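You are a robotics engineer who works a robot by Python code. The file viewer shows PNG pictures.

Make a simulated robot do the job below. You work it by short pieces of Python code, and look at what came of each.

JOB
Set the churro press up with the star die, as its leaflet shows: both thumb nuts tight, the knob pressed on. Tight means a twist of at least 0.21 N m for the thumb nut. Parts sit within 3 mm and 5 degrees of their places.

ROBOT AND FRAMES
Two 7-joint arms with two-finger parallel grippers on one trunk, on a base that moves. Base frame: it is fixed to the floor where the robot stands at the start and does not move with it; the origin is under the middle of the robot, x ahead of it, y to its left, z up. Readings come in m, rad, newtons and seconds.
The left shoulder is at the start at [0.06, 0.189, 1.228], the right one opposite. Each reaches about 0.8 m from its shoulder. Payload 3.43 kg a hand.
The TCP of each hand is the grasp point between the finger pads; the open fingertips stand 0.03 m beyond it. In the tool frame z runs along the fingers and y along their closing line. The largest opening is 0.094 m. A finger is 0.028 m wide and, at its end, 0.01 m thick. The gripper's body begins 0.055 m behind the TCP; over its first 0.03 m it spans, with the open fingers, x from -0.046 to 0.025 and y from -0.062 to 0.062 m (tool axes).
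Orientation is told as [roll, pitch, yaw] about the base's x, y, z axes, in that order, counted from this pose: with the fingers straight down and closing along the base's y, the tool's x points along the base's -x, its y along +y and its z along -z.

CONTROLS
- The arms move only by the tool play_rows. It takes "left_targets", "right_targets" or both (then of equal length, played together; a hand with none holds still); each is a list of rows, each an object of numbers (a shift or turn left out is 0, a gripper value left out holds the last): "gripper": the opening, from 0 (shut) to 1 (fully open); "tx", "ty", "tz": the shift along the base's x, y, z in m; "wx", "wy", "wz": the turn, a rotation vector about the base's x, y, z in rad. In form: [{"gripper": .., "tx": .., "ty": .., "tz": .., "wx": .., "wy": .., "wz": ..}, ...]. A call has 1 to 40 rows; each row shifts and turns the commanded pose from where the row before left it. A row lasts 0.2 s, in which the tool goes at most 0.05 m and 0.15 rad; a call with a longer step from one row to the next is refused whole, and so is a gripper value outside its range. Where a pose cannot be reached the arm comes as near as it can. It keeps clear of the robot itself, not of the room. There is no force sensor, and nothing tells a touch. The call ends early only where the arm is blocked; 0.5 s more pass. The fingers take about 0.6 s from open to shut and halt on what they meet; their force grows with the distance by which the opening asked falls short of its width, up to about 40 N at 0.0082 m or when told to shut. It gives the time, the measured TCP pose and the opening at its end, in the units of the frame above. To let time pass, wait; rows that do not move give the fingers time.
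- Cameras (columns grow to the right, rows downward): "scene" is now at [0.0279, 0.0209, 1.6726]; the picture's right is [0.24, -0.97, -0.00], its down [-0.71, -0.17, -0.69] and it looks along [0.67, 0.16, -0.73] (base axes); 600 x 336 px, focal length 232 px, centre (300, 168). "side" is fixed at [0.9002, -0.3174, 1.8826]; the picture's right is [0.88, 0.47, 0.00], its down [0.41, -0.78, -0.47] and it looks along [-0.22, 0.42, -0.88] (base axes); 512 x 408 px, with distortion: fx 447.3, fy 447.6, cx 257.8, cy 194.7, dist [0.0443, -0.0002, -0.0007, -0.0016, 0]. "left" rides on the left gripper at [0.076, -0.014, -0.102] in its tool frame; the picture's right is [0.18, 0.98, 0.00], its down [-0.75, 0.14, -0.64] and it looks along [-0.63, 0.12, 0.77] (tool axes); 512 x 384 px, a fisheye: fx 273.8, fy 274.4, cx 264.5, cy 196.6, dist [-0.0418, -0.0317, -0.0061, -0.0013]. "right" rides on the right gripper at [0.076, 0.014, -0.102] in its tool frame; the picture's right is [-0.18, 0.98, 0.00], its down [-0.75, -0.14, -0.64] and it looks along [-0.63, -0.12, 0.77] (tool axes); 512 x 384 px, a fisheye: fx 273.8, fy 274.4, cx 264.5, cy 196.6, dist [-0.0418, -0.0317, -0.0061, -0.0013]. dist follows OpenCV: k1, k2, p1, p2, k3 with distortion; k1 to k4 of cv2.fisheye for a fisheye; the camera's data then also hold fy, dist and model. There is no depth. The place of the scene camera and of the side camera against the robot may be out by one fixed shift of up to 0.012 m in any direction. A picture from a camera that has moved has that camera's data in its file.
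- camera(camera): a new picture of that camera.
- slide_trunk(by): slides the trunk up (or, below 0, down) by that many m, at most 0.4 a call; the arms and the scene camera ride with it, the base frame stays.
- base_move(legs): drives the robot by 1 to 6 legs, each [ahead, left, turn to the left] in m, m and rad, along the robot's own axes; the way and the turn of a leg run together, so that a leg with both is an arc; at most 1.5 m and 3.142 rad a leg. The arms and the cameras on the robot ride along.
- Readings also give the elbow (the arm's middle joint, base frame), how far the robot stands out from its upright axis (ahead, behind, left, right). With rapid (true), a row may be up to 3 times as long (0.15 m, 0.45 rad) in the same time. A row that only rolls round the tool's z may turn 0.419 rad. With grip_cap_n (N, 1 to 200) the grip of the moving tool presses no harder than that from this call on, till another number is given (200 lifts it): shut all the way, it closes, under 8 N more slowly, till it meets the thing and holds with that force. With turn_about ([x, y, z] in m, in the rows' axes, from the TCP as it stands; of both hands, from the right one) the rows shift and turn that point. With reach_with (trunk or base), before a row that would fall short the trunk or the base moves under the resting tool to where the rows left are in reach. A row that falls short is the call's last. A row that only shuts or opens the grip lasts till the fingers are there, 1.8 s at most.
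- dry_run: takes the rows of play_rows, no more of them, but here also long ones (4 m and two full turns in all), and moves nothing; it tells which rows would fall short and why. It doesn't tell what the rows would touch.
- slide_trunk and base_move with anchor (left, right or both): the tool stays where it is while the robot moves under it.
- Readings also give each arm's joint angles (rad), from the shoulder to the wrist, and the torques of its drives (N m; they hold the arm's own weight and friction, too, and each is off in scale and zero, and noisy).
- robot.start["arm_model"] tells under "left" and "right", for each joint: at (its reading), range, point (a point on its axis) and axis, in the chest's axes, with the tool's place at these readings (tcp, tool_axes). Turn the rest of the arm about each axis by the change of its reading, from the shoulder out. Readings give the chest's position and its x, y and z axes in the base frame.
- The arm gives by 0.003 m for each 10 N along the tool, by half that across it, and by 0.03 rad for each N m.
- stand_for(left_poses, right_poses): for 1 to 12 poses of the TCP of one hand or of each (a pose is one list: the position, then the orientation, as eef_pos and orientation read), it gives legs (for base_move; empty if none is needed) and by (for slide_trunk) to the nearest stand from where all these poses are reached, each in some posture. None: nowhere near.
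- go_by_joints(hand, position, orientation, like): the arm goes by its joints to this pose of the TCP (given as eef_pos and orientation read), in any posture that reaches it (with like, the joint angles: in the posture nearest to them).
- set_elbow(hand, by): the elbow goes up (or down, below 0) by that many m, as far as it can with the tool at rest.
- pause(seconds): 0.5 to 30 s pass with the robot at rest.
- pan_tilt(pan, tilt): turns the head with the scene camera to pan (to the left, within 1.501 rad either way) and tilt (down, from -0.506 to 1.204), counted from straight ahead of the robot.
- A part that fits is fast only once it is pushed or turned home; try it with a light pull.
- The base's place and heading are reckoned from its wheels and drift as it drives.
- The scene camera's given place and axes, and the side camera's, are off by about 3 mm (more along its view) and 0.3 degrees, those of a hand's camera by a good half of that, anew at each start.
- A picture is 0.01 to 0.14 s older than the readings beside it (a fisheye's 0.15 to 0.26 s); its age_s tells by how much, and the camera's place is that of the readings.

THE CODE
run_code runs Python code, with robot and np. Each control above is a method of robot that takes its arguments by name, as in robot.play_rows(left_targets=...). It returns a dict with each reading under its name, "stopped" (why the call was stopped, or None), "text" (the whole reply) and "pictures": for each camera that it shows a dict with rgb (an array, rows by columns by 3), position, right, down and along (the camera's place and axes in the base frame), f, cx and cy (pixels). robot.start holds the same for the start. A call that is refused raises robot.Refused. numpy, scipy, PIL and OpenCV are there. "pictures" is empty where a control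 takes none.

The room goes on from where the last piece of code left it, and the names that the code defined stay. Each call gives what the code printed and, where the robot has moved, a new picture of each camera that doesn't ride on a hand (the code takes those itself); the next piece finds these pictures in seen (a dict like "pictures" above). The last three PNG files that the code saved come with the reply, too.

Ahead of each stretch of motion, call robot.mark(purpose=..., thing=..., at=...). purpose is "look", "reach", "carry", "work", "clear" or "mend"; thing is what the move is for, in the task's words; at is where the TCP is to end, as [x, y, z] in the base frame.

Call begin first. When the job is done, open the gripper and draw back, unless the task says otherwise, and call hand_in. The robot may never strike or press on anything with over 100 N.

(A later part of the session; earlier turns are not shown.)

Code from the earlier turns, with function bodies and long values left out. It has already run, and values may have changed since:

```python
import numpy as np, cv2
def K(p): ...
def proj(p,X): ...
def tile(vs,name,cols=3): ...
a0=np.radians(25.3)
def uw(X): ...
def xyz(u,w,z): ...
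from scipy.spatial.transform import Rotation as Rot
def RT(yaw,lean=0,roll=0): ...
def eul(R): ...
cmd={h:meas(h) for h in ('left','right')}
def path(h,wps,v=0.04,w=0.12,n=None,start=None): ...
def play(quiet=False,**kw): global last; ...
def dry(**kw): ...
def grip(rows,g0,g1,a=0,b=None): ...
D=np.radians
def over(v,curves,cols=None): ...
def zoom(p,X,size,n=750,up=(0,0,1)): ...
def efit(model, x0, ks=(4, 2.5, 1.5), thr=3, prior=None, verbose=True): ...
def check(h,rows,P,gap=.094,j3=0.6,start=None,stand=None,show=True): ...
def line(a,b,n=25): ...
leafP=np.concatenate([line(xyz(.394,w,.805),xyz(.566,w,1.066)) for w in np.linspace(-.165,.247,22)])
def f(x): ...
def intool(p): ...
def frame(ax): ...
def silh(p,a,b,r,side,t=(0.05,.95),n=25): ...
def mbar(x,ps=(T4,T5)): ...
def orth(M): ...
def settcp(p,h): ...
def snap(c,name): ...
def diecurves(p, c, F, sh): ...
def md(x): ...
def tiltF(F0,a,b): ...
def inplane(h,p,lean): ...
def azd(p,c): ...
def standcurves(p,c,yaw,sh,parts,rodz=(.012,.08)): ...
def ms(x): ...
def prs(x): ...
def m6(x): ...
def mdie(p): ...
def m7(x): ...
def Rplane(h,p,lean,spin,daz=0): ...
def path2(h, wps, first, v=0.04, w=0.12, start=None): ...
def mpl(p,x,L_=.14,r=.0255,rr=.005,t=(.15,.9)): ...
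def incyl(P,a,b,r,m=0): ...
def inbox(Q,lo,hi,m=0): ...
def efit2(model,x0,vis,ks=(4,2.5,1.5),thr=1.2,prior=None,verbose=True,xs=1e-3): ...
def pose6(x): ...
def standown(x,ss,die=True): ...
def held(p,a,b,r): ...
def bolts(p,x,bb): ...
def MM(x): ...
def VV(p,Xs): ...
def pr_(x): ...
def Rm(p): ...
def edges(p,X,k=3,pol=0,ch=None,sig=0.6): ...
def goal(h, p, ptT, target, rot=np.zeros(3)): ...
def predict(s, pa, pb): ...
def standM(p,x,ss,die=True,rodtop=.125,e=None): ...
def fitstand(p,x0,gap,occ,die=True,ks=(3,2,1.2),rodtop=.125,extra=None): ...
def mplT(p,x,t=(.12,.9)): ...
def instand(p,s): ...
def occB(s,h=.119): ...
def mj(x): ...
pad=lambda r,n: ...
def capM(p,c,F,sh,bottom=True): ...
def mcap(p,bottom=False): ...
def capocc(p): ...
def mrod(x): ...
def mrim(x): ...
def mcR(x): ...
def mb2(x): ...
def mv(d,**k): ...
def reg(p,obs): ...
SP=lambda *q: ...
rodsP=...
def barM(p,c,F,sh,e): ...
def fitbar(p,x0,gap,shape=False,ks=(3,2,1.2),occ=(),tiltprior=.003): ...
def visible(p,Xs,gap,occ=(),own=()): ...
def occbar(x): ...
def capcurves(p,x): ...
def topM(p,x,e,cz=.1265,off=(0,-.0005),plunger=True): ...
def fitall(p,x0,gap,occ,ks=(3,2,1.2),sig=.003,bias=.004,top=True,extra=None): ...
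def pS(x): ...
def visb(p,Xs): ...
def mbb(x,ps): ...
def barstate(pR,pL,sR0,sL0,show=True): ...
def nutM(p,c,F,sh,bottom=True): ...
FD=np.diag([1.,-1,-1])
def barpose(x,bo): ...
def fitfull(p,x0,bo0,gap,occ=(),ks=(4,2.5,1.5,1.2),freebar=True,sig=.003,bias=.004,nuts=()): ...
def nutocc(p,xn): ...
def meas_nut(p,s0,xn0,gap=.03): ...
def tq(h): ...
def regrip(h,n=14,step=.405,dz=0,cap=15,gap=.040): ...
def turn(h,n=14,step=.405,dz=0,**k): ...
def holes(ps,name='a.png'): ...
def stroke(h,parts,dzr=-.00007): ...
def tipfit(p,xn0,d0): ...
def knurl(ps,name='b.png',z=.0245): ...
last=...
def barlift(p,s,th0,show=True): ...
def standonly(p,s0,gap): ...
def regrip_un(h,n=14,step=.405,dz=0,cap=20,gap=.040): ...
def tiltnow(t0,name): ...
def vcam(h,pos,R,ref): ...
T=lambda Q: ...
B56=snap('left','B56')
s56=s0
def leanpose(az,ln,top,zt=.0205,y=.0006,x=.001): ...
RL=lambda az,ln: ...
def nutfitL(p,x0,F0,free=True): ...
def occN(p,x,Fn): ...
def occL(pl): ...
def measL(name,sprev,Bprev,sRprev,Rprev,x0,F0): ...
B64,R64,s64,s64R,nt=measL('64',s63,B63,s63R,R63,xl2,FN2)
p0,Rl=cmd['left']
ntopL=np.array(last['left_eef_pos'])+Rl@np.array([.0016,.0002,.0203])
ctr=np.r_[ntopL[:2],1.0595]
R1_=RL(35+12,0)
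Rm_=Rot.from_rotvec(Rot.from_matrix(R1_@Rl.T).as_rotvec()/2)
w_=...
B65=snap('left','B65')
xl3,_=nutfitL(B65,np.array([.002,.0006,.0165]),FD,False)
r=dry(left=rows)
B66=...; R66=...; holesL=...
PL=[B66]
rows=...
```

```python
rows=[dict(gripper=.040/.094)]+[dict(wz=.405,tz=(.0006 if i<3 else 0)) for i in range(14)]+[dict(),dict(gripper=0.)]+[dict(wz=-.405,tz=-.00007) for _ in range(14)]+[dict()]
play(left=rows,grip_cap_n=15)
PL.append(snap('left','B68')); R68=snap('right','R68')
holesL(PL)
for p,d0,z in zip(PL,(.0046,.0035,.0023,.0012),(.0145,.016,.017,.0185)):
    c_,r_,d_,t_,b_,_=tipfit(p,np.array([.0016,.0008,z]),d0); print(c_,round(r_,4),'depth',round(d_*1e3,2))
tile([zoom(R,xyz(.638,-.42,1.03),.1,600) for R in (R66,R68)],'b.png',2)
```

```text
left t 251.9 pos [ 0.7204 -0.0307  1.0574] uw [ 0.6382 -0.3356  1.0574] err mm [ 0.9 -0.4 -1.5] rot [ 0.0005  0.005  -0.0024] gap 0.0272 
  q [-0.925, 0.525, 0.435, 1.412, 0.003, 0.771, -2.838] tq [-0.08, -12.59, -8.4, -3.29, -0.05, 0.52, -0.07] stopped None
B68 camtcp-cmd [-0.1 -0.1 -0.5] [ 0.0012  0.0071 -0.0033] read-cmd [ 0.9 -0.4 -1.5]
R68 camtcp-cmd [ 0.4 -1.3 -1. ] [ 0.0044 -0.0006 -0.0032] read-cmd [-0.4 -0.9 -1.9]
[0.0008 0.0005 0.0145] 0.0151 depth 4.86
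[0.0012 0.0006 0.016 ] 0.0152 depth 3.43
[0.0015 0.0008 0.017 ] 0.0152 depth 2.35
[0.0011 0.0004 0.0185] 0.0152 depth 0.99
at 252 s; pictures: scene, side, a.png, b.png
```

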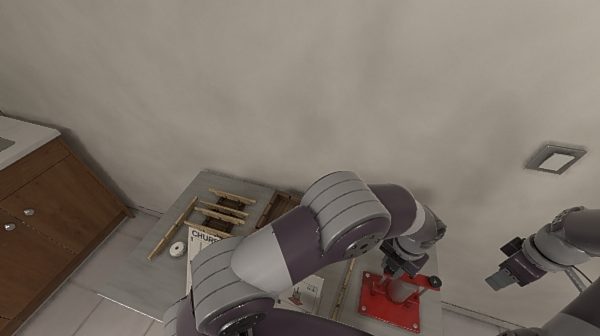

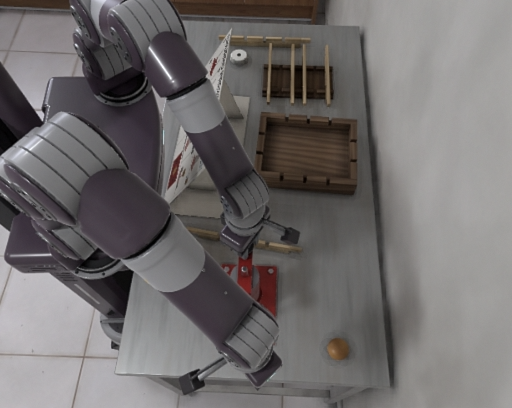

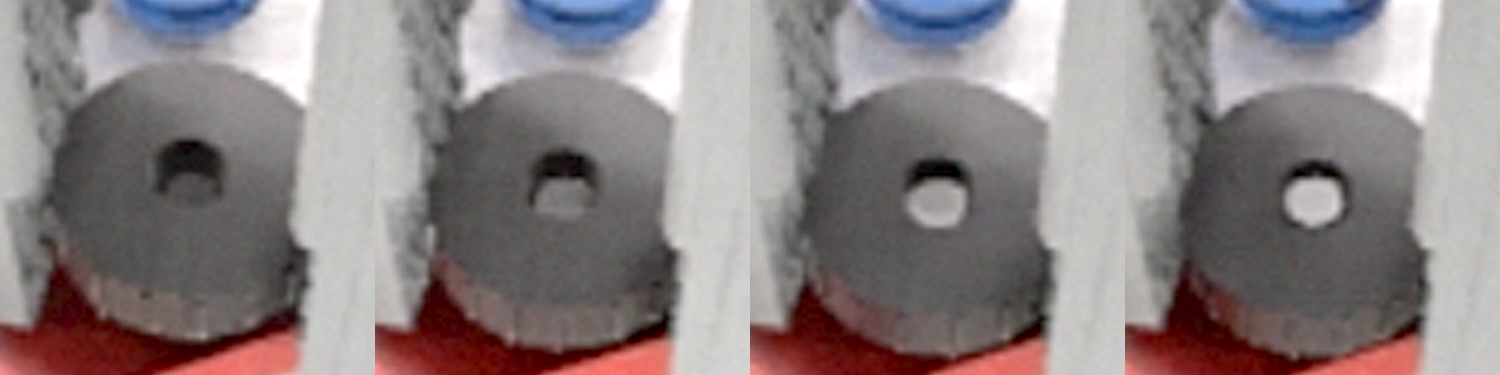

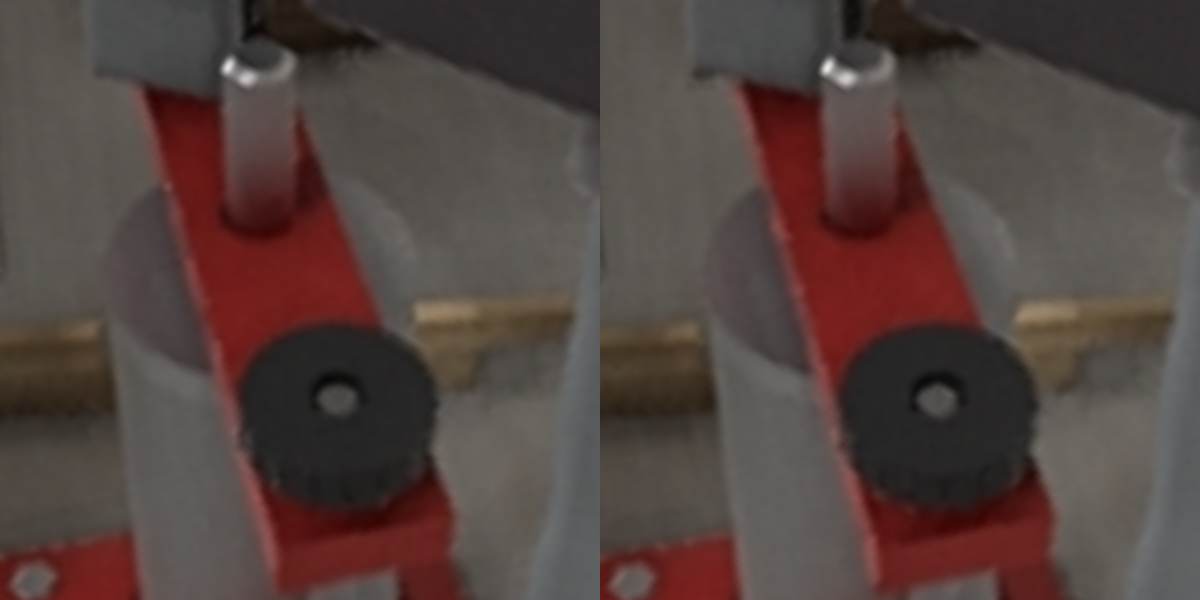

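```python
rows=[dict(gripper=.040/.094)]+[dict(wz=.405,tz=(.0003 if i<2 else 0)) for i in range(14)]+[dict(),dict(gripper=0.)]
play(left=rows,grip_cap_n=30)
PS=[snap('left','B69')]
for n in [3,2,2,2]:
    play(left=[dict(wz=-.405,tz=-.00004)]*n); PS.append(snap('left','B69_%d'%len(PS)))
    if abs(tq('left'))>.25 or last['stopped']: break
R69=snap('right','R69')
holesL(PS); knurl(PS,z=.0245)
tile([zoom(R,xyz(.638,-.42,1.03),.1,600) for R in (R68,R69)],'c.png',2)
```

```text
left t 256.5 pos [ 0.7186 -0.0307  1.0575] uw [ 0.6366 -0.3349  1.0575] err mm [-0.9 -0.4 -2. ] rot [-0.0031  0.004  -0.0002] gap 0.0282 
  q [-0.923, 0.52, 0.443, 1.41, 0.007, 0.768, 2.826] tq [0.82, -12.44, -8.96, -4.01, -0.4, 0.33, 0.03] stopped None
B69 camtcp-cmd [-0.2 -0.8 -0.1] [-0.0037  0.0058 -0.0017] read-cmd [-0.9 -0.4 -2. ]
left t 257.6 pos [ 0.7188 -0.0308  1.0573] uw [ 0.6367 -0.335   1.0573] err mm [-0.7 -0.5 -2.1] rot [0.0042 0.0027 0.0018] gap 0.0282 
  q [-0.929, 0.529, 0.436, 1.41, -0.002, 0.771, 1.627] tq [-0.52, -13.16, -8.93, -4.05, 0.12, -0.19, 0.02] stopped None
B69_1 camtcp-cmd [-1.2 -0.1 -1.2] [0.0042 0.004  0.0041] read-cmd [-0.7 -0.5 -2.1]
left t 258.4 pos [ 0.7188 -0.0309  1.0571] uw [ 0.6366 -0.3351  1.0571] err mm [-0.7 -0.6 -2.2] rot [0.0041 0.0007 0.0008] gap 0.0282 
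  q [-0.929, 0.524, 0.438, 1.414, -0.005, 0.764, 0.82] tq [0.01, -13.13, -8.47, -3.33, 0.15, 0.24, -0.09] stopped None
B69_2 camtcp-cmd [-0.3 -1.3 -1. ] [ 0.0051 -0.0013  0.0015] read-cmd [-0.7 -0.6 -2.2]
left t 259.3 pos [ 0.7187 -0.031   1.057 ] uw [ 0.6365 -0.3352  1.057 ] err mm [-0.8 -0.7 -2.2] rot [ 0.0015 -0.0017  0.0048] gap 0.0281 
  q [-0.93, 0.52, 0.44, 1.417, -0.005, 0.761, 0.012] tq [-0.01, -13.82, -9.54, -4.13, -0.13, 0.48, -0.1] stopped None
B69_3 camtcp-cmd [ 0.1 -0.5 -1.7] [ 0.0042 -0.004   0.0051] read-cmd [-0.8 -0.7 -2.2]
left t 260.8 pos [ 0.7186 -0.0309  1.057 ] uw [ 0.6365 -0.335   1.057 ] err mm [-0.9 -0.6 -2.1] rot [ 0.0026 -0.0012  0.0018] gap 0.0271 
  q [-0.93, 0.522, 0.44, 1.417, -0.005, 0.763, -0.799] tq [-1.66, -15.68, -11.01, -5.3, 0.28, -0.03, 0.01] stopped None
B69_4 camtcp-cmd [-1.9  0.3 -1.5] [ 0.0007 -0.0005  0.0007] read-cmd [-0.9 -0.6 -2.1]
R69 camtcp-cmd [ 0.6 -0.9 -1.7] [ 0.0036 -0.     -0.0023] read-cmd [-0.7 -1.3 -1.8]
at 261 s; pictures: scene, side, a.png, b.png, c.png
```

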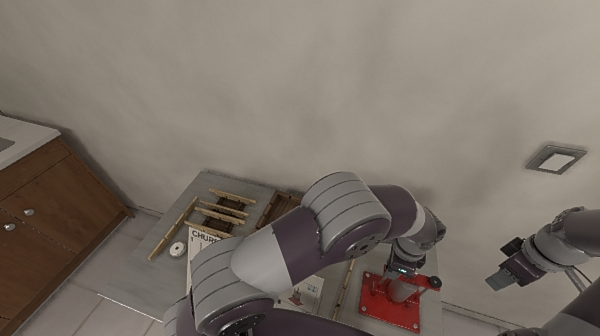

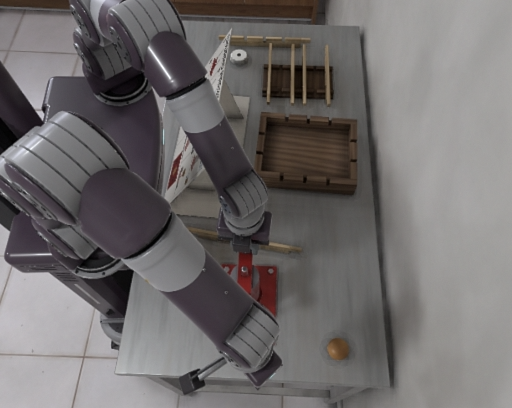

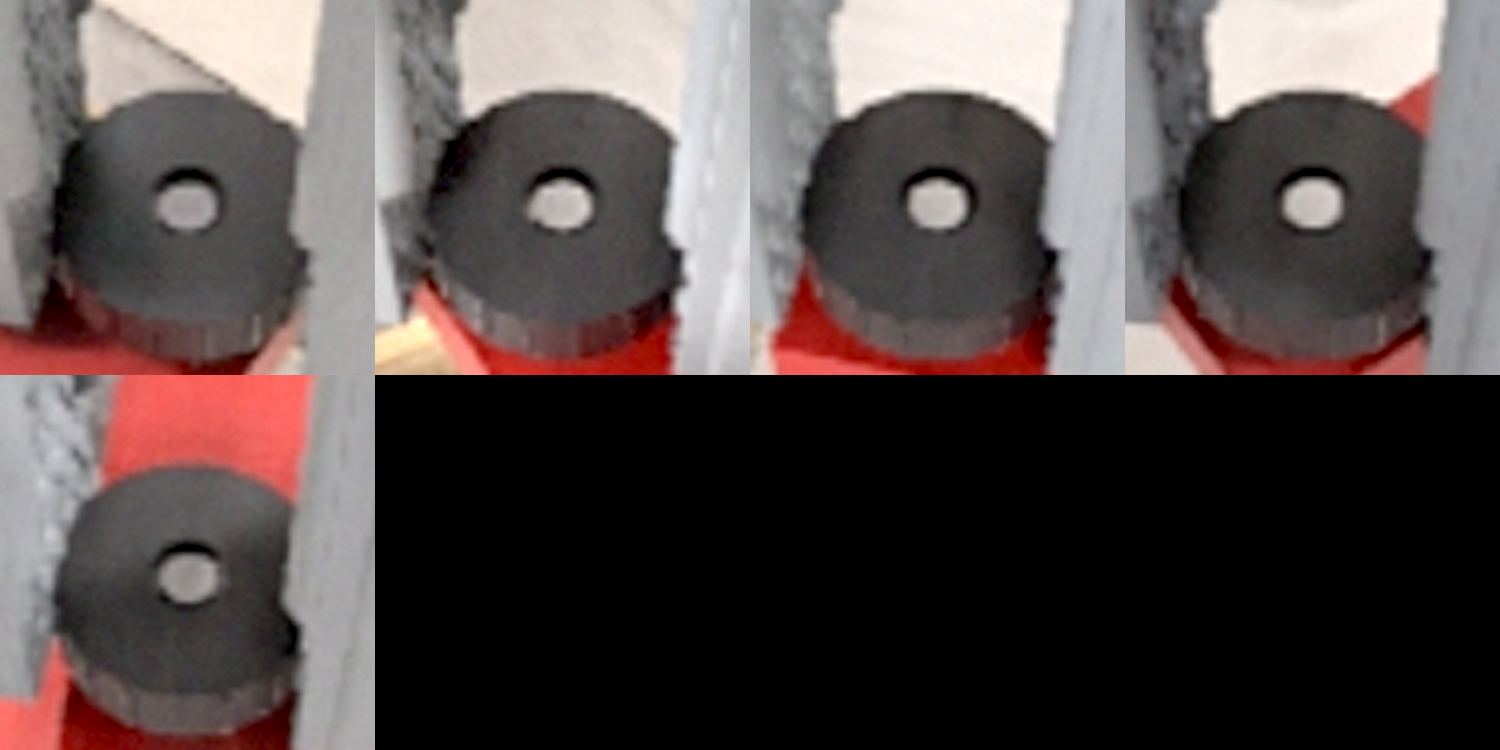

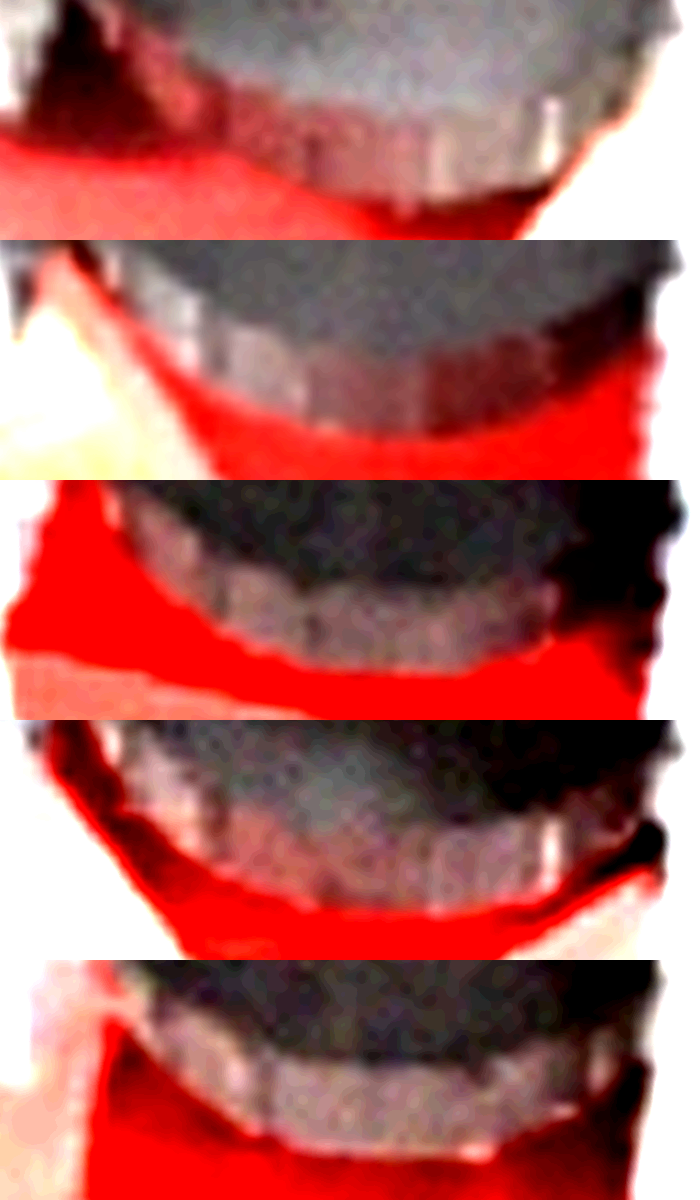

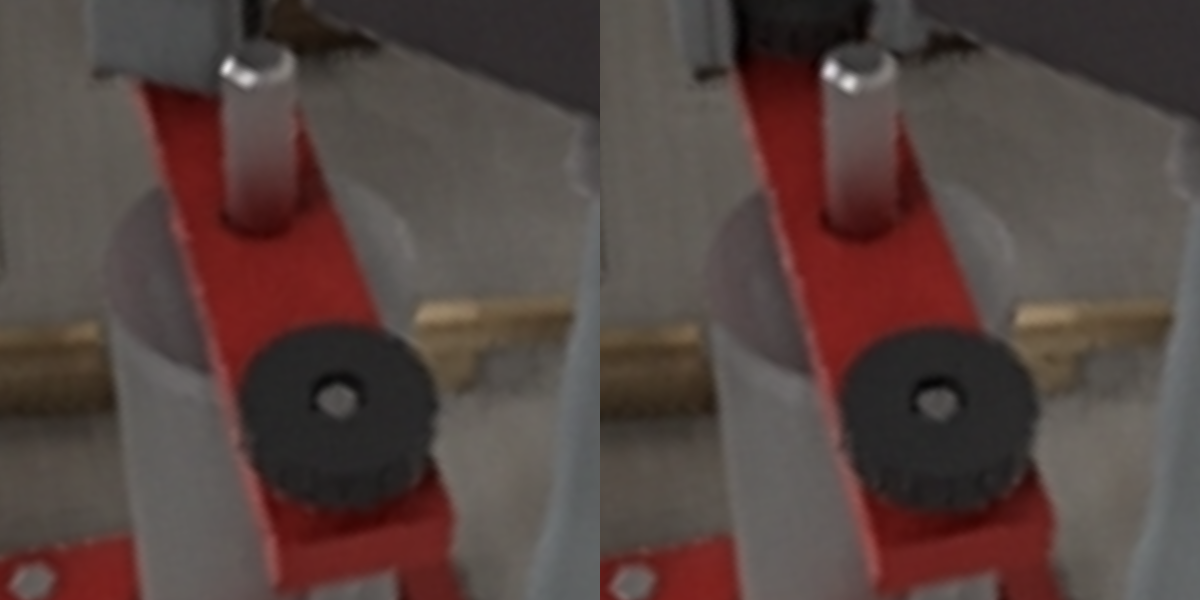

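```python
PS=[PS[-1]]
for k in range(4):
    play(left=[dict(wz=-.12)]); PS.append(snap('left','B70_%d'%k))
    if abs(tq('left'))>.4 or last['stopped']: break
knurl(PS,z=.0245)
```

```text
left t 261.4 pos [ 0.7186 -0.0309  1.057 ] uw [ 0.6365 -0.335   1.057 ] err mm [-0.9 -0.6 -2.1] rot [ 0.0014 -0.0017  0.0038] gap 0.0271 
  q [-0.932, 0.522, 0.44, 1.415, -0.005, 0.763, -0.916] tq [-2.28, -15.74, -11.33, -5.66, 0.52, -0.43, -0.14] stopped None
B70_0 camtcp-cmd [-1.   0.1 -1.3] [ 0.0006 -0.0005  0.0049] read-cmd [-0.9 -0.6 -2.1]
left t 261.9 pos [ 0.7182 -0.0294  1.0556] uw [ 0.6367 -0.3335  1.0556] err mm [-1.3  0.9 -3.5] rot [ 0.0033 -0.0026  0.0038] gap 0.0271 
  q [-0.93, 0.522, 0.44, 1.415, -0.005, 0.763, -1.037] tq [-1.19, -16.8, -12.27, -6.51, 0.34, -0.64, -0.12] stopped None
B70_1 camtcp-cmd [ 0.7 -0.3 -1.9] [ 0.0037 -0.0011  0.0052] read-cmd [-1.3  0.9 -3.5]
left t 262.4 pos [ 0.7182 -0.0294  1.0556] uw [ 0.6367 -0.3335  1.0556] err mm [-1.3  0.9 -3.5] rot [ 0.003  -0.001   0.0058] gap 0.0271 
  q [-0.932, 0.522, 0.44, 1.415, -0.005, 0.761, -1.155] tq [-1.7, -15.47, -11.35, -5.73, 0.55, 0.05, -0.14] stopped None
B70_2 camtcp-cmd [ 0.2 -0.  -1.5] [ 0.0023 -0.0015  0.004 ] read-cmd [-1.3  0.9 -3.5]
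left t 262.9 pos [ 0.7182 -0.0294  1.0556] uw [ 0.6367 -0.3335  1.0556] err mm [-1.3  0.9 -3.5] rot [ 0.0037 -0.0025  0.0058] gap 0.0271 
  q [-0.932, 0.522, 0.44, 1.415, -0.007, 0.761, -1.274] tq [-1.89, -15.12, -11.42, -5.72, 0.36, 0.14, -0.04] stopped None
B70_3 camtcp-cmd [ 0.1  0.1 -1.3] [ 0.002  -0.002   0.0053] read-cmd [-1.3  0.9 -3.5]
at 263 s; pictures: scene, side, b.png
```

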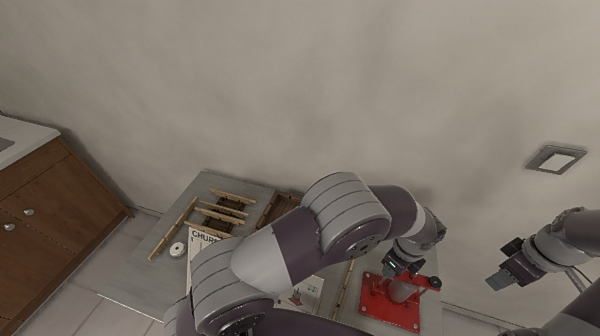

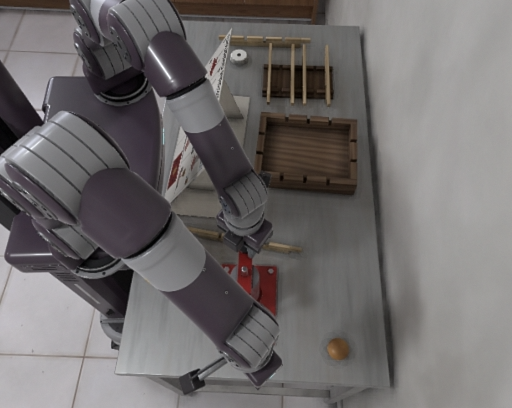

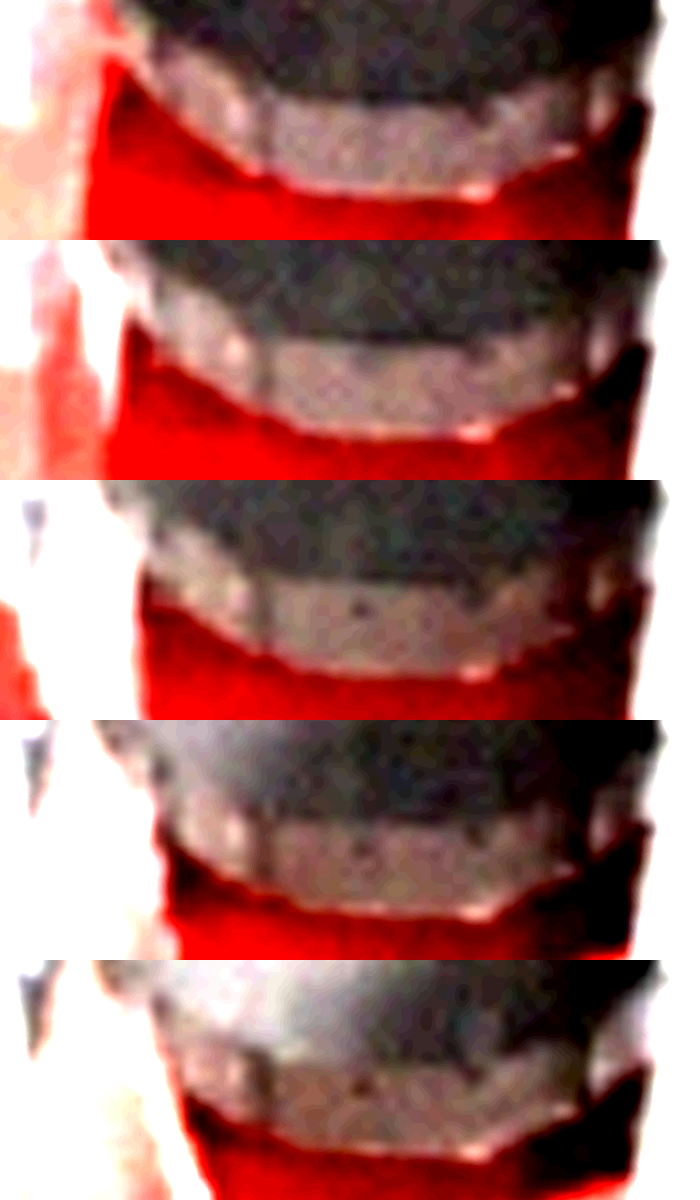

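```python
PS=[PS[-1]]
for k in range(2):
    play(left=[dict(wz=-.39,tz=-.0006 if k==0 else -.0001)]*2); PS.append(snap('left','B71_%d'%k))
    if abs(tq('left'))>.4 or last['stopped']: break
knurl(PS,z=.0245)
R71=snap('right','R71')
tile([zoom(R,xyz(.638,-.42,1.03),.1,600) for R in (R68,R71)],'c.png',2)
```

```text
left t 263.6 pos [ 0.7183 -0.0294  1.0555] uw [ 0.6368 -0.3336  1.0555] err mm [-1.2  0.9 -2.4] rot [ 0.0028 -0.0003  0.0068] gap 0.0271 
  q [-0.93, 0.524, 0.44, 1.412, -0.003, 0.763, -2.054] tq [-2.02, -14.1, -9.65, -4.6, 0.48, -0.32, -0.23] stopped None
B71_0 camtcp-cmd [-0.5 -0.4  0.2] [0.0017 0.0006 0.0082] read-cmd [-1.2  0.9 -2.4]
left t 264.5 pos [ 0.7183 -0.0295  1.0554] uw [ 0.6368 -0.3336  1.0554] err mm [-1.2  0.8 -2.3] rot [0.0023 0.0028 0.0066] gap 0.0271 
  q [-0.93, 0.525, 0.44, 1.41, -0.002, 0.768, -2.838] tq [-2.11, -14.05, -10.59, -5.23, 0.27, 0.08, -0.29] stopped None
B71_1 camtcp-cmd [-1.1 -0.3 -1. ] [0.0029 0.0047 0.0054] read-cmd [-1.2  0.8 -2.3]
R71 camtcp-cmd [ 0.2 -1.  -1.5] [ 0.0036 -0.0004 -0.0022] read-cmd [-1.  -1.4 -1.7]
at 264 s; pictures: scene, side, b.png, c.png
```

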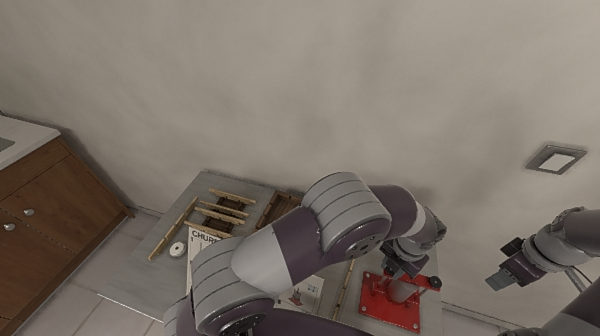

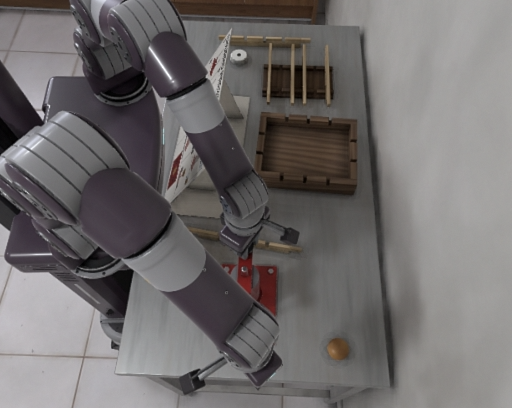

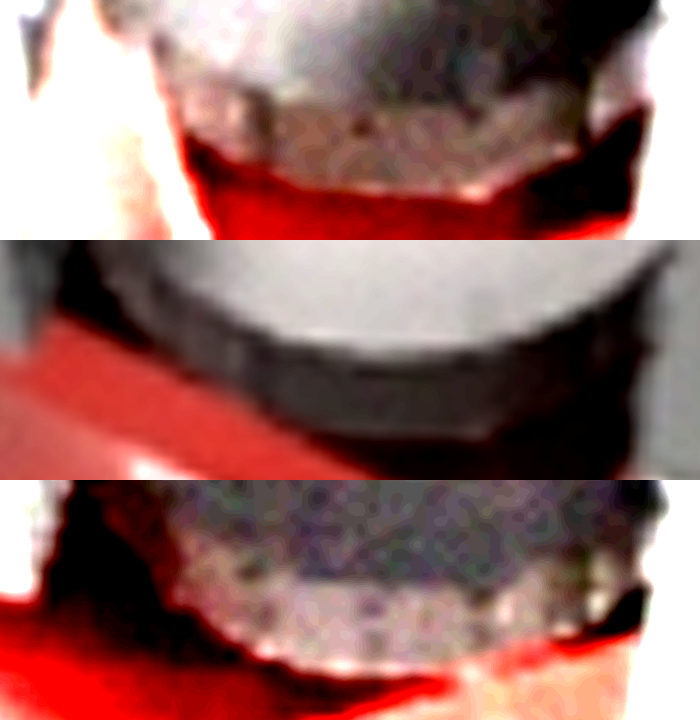

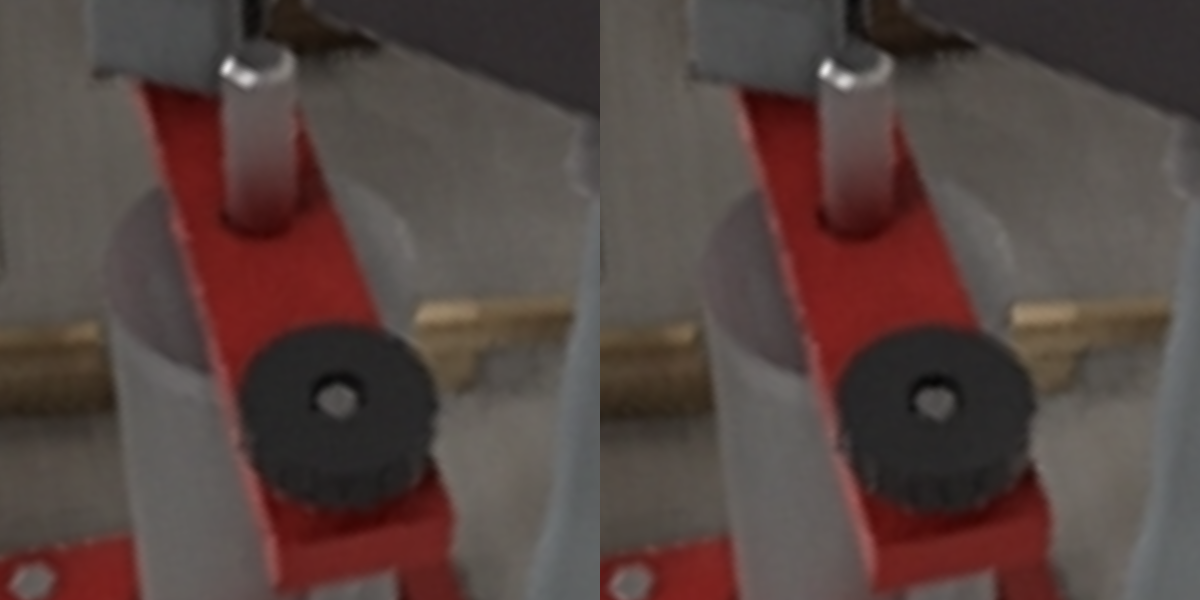

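```python
rows=[dict(gripper=.040/.094)]+[dict(wz=np.pi/8,tz=(.0004 if i<2 else 0)) for i in range(8)]+[dict(),dict(gripper=0.)]
play(left=rows,grip_cap_n=30)
PS=[snap('left','B72')]
for k in range(3):
    play(left=[dict(wz=-.3,tz=-.0002)]*2); PS.append(snap('left','B72_%d'%k))
    if abs(tq('left'))>.38 or last['stopped'] or last['left_finger_gap']>.0278: break
knurl(PS,z=.0245)
```

```text
left t 267.9 pos [ 0.7173 -0.0309  1.0598] uw [ 0.6353 -0.3345  1.0598] err mm [-2.2 -0.6  1.3] rot [ 0.006  -0.0007  0.0022] gap 0.0271 
  q [-0.93, 0.522, 0.442, 1.41, -0.007, 0.768, 0.307] tq [-1.24, -12.85, -10.07, -5.4, 0.2, -0.36, 0.06] stopped None
B72 camtcp-cmd [-1.8 -0.2  0. ] [ 0.0062 -0.0037  0.0053] read-cmd [-2.2 -0.6  1.3]
left t 268.6 pos [ 0.7173 -0.0306  1.0598] uw [ 0.6354 -0.3342  1.0598] err mm [-2.2 -0.3  1.7] rot [ 0.0058 -0.001   0.0132] gap 0.0267 
  q [-0.932, 0.52, 0.443, 1.41, -0.009, 0.766, -0.281] tq [-2.38, -12.07, -9.04, -4.82, 0.55, -0.57, -0.33] stopped None
B72_0 camtcp-cmd [-0.8 -0.9  1. ] [ 0.0033 -0.0042  0.0135] read-cmd [-2.2 -0.3  1.7]
left t 269.6 pos [ 0.7195 -0.0303  1.0579] uw [ 0.6375 -0.3349  1.0579] err mm [0.  0.  0.2] rot [-0.0019 -0.0046  0.0022] gap 0.0287 
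  q [-0.929, 0.518, 0.445, 1.412, 0.002, 0.759, -0.902] tq [-0.63, -12.18, -7.73, -3.04, -0.16, 0.21, -0.13] stopped None
B72_1 camtcp-cmd [-0.4 -1.4 -0.3] [-0.0027 -0.0053  0.0027] read-cmd [0.  0.  0.2]
at 270 s; pictures: scene, side, b.png
```

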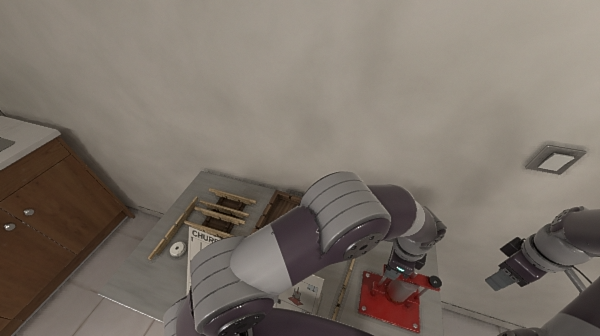

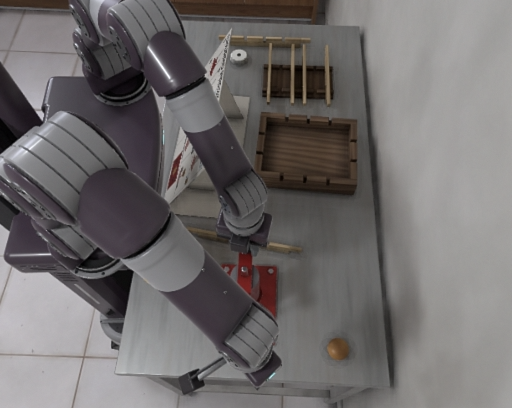

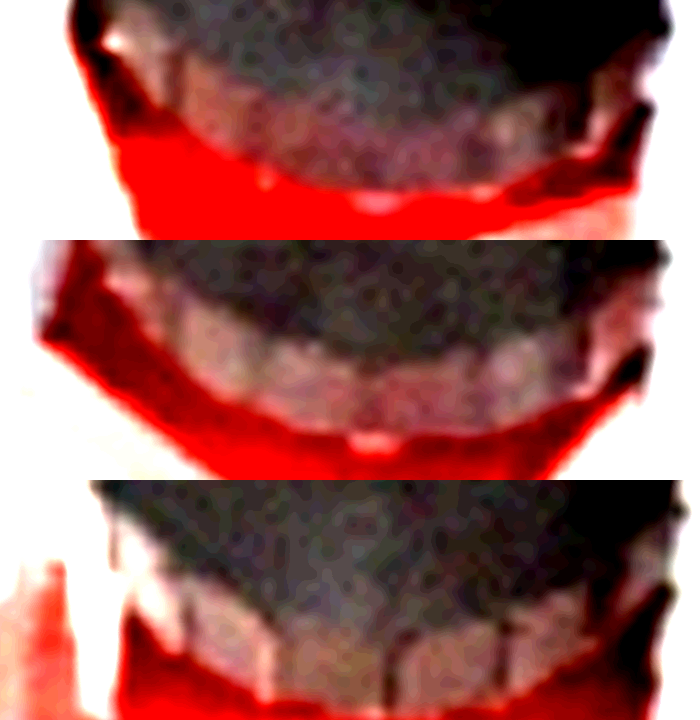

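```python
p0,Rl=cmd['left']; print(np.degrees(eul(Rl)[2]-a0))
obsL=(xyz(.615,-.225,1.135),RL(-80,28))
cL,FL=pose6(s56); pts=np.array([cL+FL@[x_,0,z_] for z_ in (.14,.16,.174,.2,.22) for x_ in (-.015,.015)])
q=vcam('left',*obsL,B64); print(visible(q,pts,.08).astype(int),np.round(proj(q,pts[[0,-1]])),uw(q['position']))
rowsL=[dict(gripper=.042/.094)]+path('left',[(p0+[0,0,.03],Rl),(xyz(.63,-.30,1.115),RL(-92,10)),obsL],v=.03)
grip(rowsL,.042,.08,4,8)
pR,Rr=cmd['right']
nutRc=np.array([.7675,-.1316,1.0592])
Rh=RT(a0+D(146))
rowsR=path('right',[(xyz(.645,-.485,1.115),RT(a0+D(118))),(nutRc+[0,0,.028],Rh),(nutRc,Rh)],v=.025,w=.14)
grip(rowsR,.042,.044,0,3)
rowsR=[dict()]*2+rowsR
n=len(rowsR); rowsL=pad(rowsL,n); print(n,len(rowsL))
check('left',rowsL,np.r_[leafP,rodsP],gap=.042,j3=.45,show=False); check('right',rowsR,rodsP,gap=.042,j3=.45,show=False)
r=dry(left=rowsL,right=rowsR)
```

```text
-100.481441947572
[1 1 1 1 1 1 1 1 1 1] [[233. 153.]
 [250. 223.]] [ 0.5809 -0.1139  1.1901]
21 21
min mm {'finger': 18, 'body': 56, 'cam': 99, 'wrist': 93, 'fore': 167}
min mm {'finger': 13, 'body': 56, 'cam': 124, 'wrist': 90, 'fore': 166}
every row is in reach
at 270 s; pictures: scene, side
```

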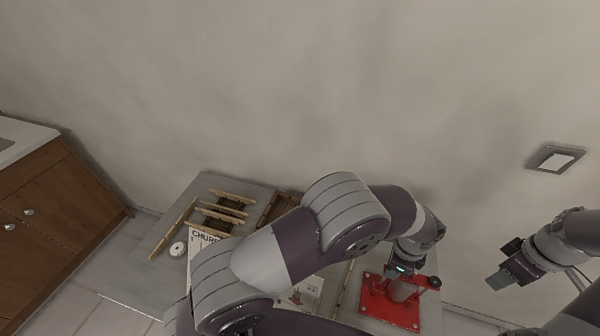

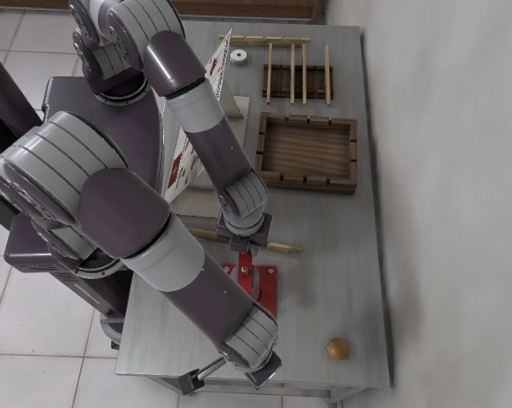

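```python
robot.mark(purpose='reach',thing='thumb nut',at=list(nutRc))
play(left=rowsL+[dict(),dict()],right=rowsR+[dict(),dict()])
R73=snap('right','R73'); B73=snap('left','B73')
xr=efit(lambda x:nutM(intool(R73),x[:3],FD,[.0151,.0042,.009]),[.0005,-.001,.020],ks=(4,2.5,1.5,1),thr=2)
tile([over(zoom(intool(R73),xr,.07,750,up=(0,0,-1)),[m[1] for m in nutM(intool(R73),xr,FD,[.0151,.0042,.009])]),zoom(B73,xyz(.638,-.375,1.035),.16,750)],'a.png',2)
```

```text
left t 275.2 pos [0.6518 0.0571 1.1346] uw [ 0.6137 -0.2269  1.1346] err mm [-0.4 -2.3 -0.4] rot [-0.0005 -0.0068  0.0035] gap 0.0803 
  q [-0.553, -0.166, 0.752, 1.901, 0.885, 0.503, -1.676] tq [-0.23, -7.0, -7.96, -4.27, 0.27, -0.02, -0.02] stopped None
right t 275.2 pos [ 0.7668 -0.1305  1.0579] uw [ 0.6375 -0.4457  1.0579] err mm [-0.7  1.1 -1.3] rot [ 0.001  -0.0002 -0.0007] gap 0.044 
  q [0.33, 0.056, 0.616, 2.066, 0.003, 0.4, -2.801] tq [-0.19, -7.13, -11.26, -3.53, -0.12, 0.0, 0.02] stopped None
R73 camtcp-cmd [ 2.   1.9 -0.5] [0.0023 0.0024 0.0011] read-cmd [-0.7  1.1 -1.3]
B73 camtcp-cmd [-0.4 -2.  -0.1] [-0.002  -0.0065  0.0058] read-cmd [-0.4 -2.3 -0.4]
fit [ 0.001  -0.      0.0197] rms px 0.37 n 75 sd mm [0.19 0.06 0.29]
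at 275 s; pictures: scene, side, a.png
```

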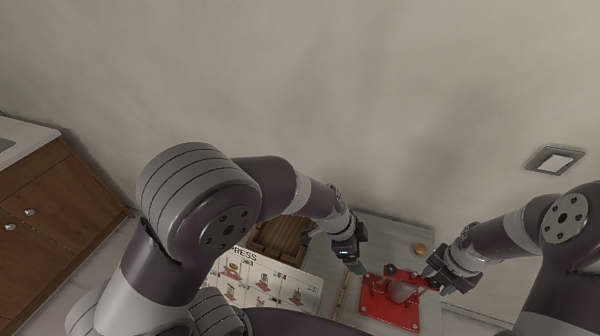

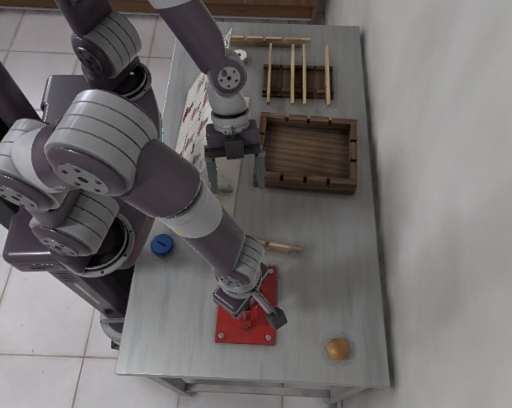

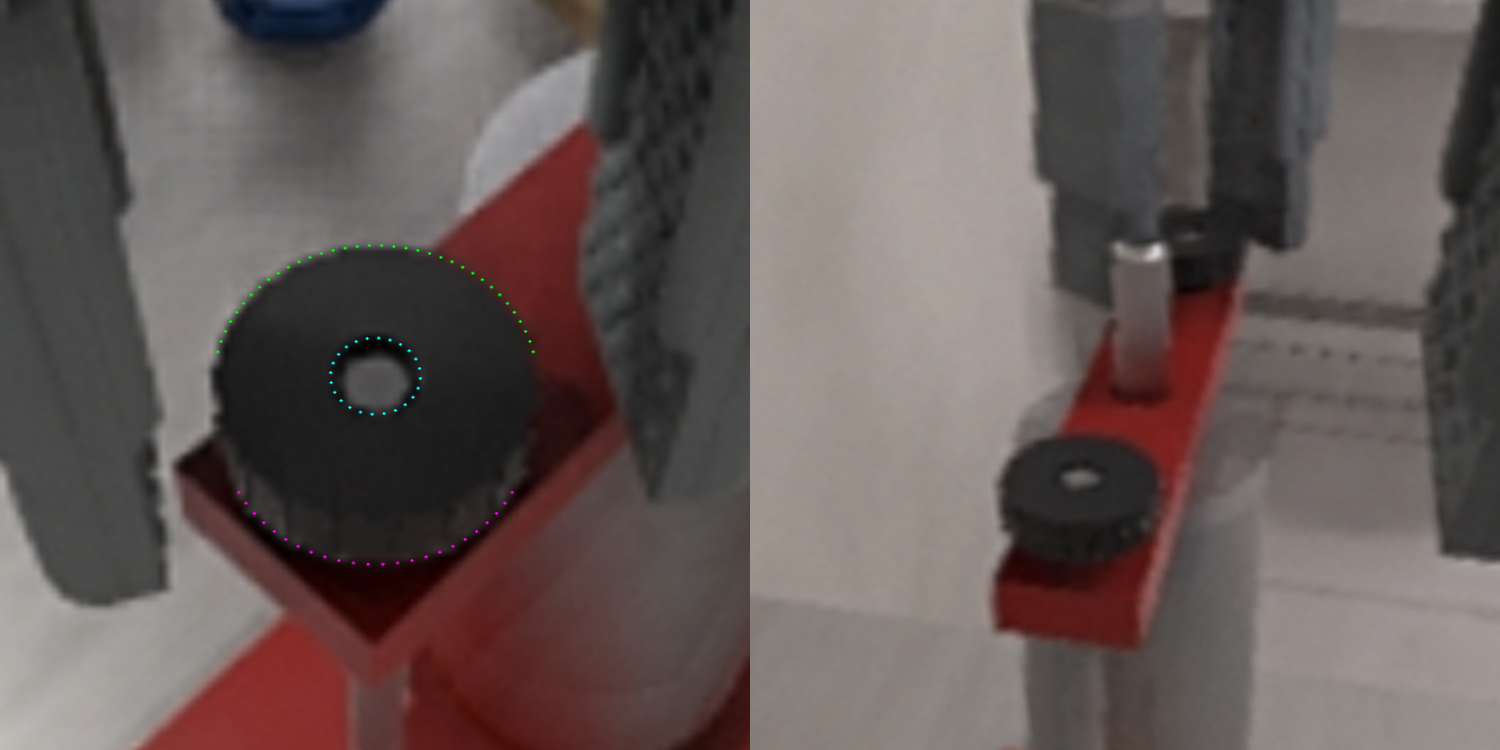

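```python
robot.mark(purpose='work',thing='thumb nut',at=list(nutRc))
d=R73['tcp'][1]@np.array([.0003,.0008,0]); d[2]=0
play(right=[mv(d,gripper=0.),dict(),dict(gripper=0.)],grip_cap_n=30)
PS=[snap('right','R74')]
for n in (3,2,2,2):
    play(right=[dict(wz=-.35,tz=-.00008)]*n); PS.append(snap('right','R74_%d'%len(PS)))
    if abs(tq('right'))>.36 or last['stopped'] or (last['right_finger_gap']>.0279 and len(PS)>2): break
knurl(PS,z=.0255); holes(PS)
```

```text
right t 276.6 pos [ 0.7671 -0.1311  1.0596] uw [ 0.6375 -0.4464  1.0596] err mm [-0.6  1.3  0.4] rot [0.0033 0.0015 0.0032] gap 0.0272 
  q [0.332, 0.058, 0.616, 2.066, 0.003, 0.403, -2.806] tq [-0.46, -6.92, -10.35, -3.42, 0.26, -0.3, -0.06] stopped None
R74 camtcp-cmd [ 1.9  1.7 -0.3] [0.0003 0.0039 0.0032] read-cmd [-0.6  1.3  0.4]
right t 277.7 pos [ 0.7671 -0.1311  1.0594] uw [ 0.6375 -0.4464  1.0594] err mm [-0.6  1.3  0.4] rot [ 0.0037 -0.0039 -0.0018] gap 0.0272 
  q [0.337, 0.054, 0.614, 2.073, 0.01, 0.394, -1.765] tq [0.72, -7.12, -11.47, -3.59, -0.34, 0.36, 0.22] stopped None
R74_1 camtcp-cmd [ 1.6  1.2 -0.4] [ 0.0048  0.0005 -0.0023] read-cmd [-0.6  1.3  0.4]
right t 278.5 pos [ 0.7671 -0.131   1.0593] uw [ 0.6375 -0.4463  1.0593] err mm [-0.6  1.4  0.5] rot [ 0.0015 -0.0079  0.0012] gap 0.0272 
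  q [0.333, 0.054, 0.614, 2.077, 0.002, 0.387, -1.056] tq [1.29, -6.28, -10.05, -2.88, -0.41, 0.29, 0.35] stopped None
R74_2 camtcp-cmd [1.1 1.4 0.1] [ 0.0038 -0.0067  0.0016] read-cmd [-0.6  1.4  0.5]
right t 279.3 pos [ 0.7673 -0.1309  1.0592] uw [ 0.6378 -0.4463  1.0592] err mm [-0.4  1.5  0.6] rot [-0.0069 -0.0041  0.0023] gap 0.0272 
  q [0.328, 0.056, 0.614, 2.073, -0.016, 0.394, -0.337] tq [0.99, -6.32, -9.77, -2.53, -0.21, 0.27, 0.37] stopped None
R74_3 camtcp-cmd [1.8 0.4 0.3] [-0.0061 -0.0038  0.0053] read-cmd [-0.4  1.5  0.6]
at 279 s; pictures: scene, side, b.png, a.png
```

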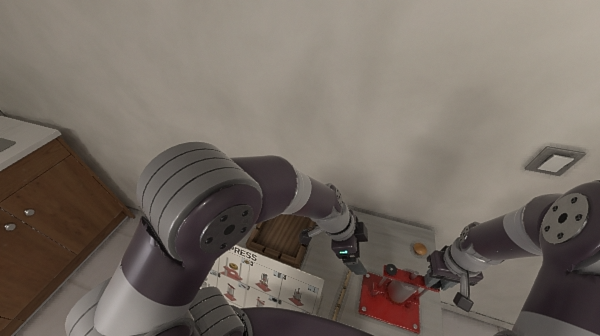

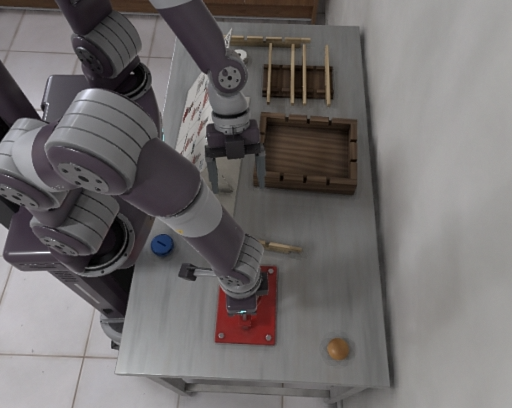

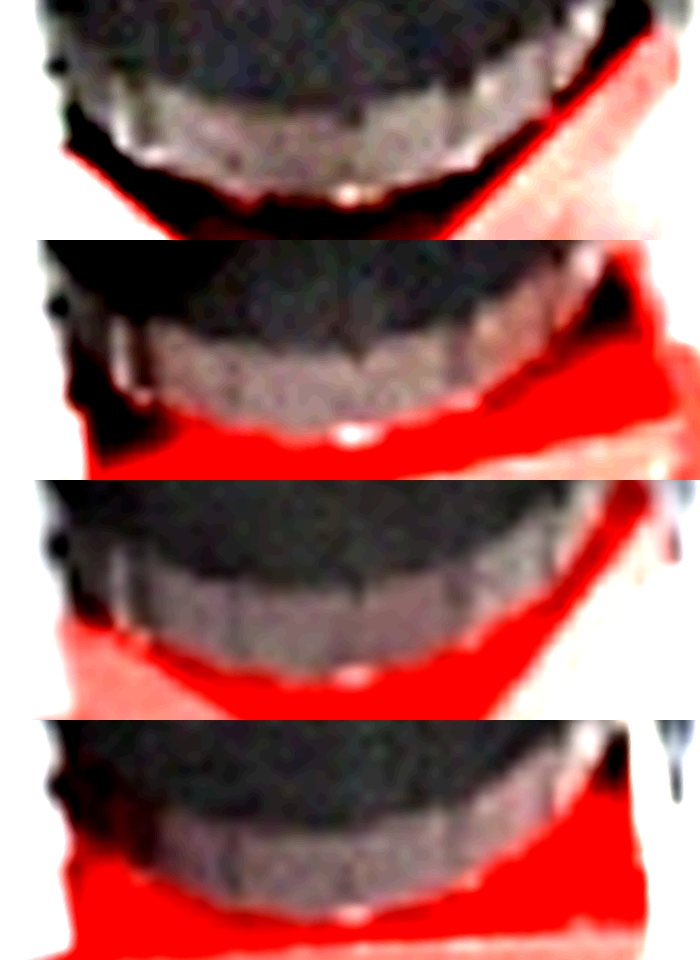

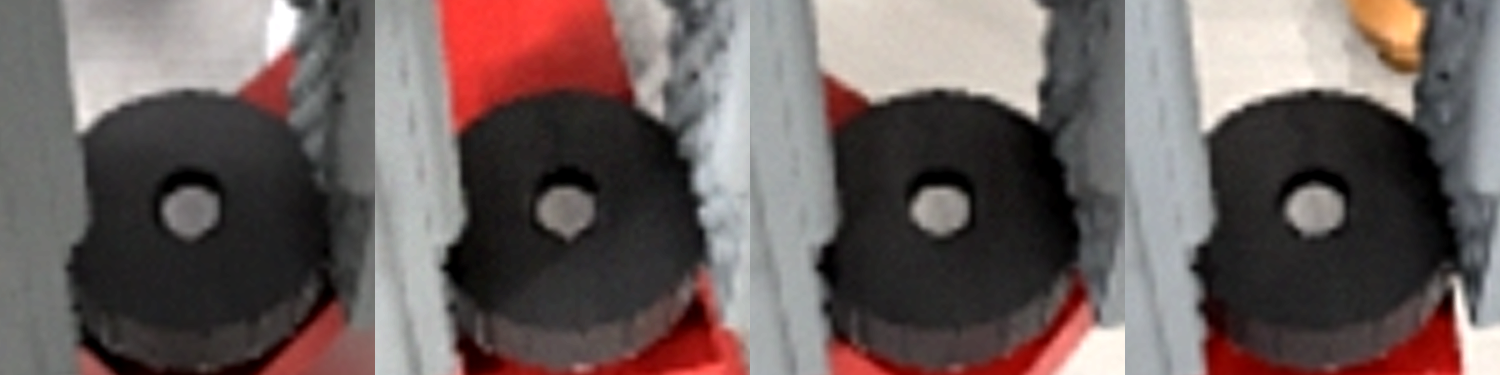

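```python
play(right=[dict(wz=-.25,tz=-.00005)]*2); PS.append(snap('right','R75'))
B75=snap('left','B75')
knurl(PS[-2:],z=.0255)
s0=predict(s56,B56,B75)
for it in range(2): s0=standonly(B75,s0,.08)
s75=s0; print(uw(s75[:3]),s75[3:])
y,v=barlift(B75,s75,0)
tile([v,zoom(B75,xyz(.638,-.375,1.035),.16,500)],'a.png',2)
```

```text
right t 280.2 pos [ 0.7663 -0.1316  1.0584] uw [ 0.6366 -0.4465  1.0584] err mm [-1.4  0.8 -0.1] rot [-0.0022  0.0039 -0.0007] gap 0.029 
  q [0.333, 0.059, 0.616, 2.068, -0.003, 0.403, 0.152] tq [1.03, -6.25, -11.06, -3.77, -0.36, -0.19, 0.29] stopped None
R75 camtcp-cmd [-0.1  1.4 -0.2] [-0.0015  0.0026 -0.0015] read-cmd [-1.4  0.8 -0.1]
B75 camtcp-cmd [-0.3  0.  -1. ] [-0.0017 -0.0058  0.0051] read-cmd [-0.2 -1.1 -0.9]
rms 0.37 med 0.21 n 398
rms 0.37 med 0.2 n 399
[ 0.6377 -0.3861  0.8854] [0.0051 0.0027 0.0086]
fit [-0.0106 -0.0003 -0.0007  0.0007] rms px 0.4 n 65 sd mm [3.02 0.23 0.33 3.61]
tilt -0.0106 lift at left rod mm -0.9
at 280 s; pictures: scene, side, b.png, a.png
```

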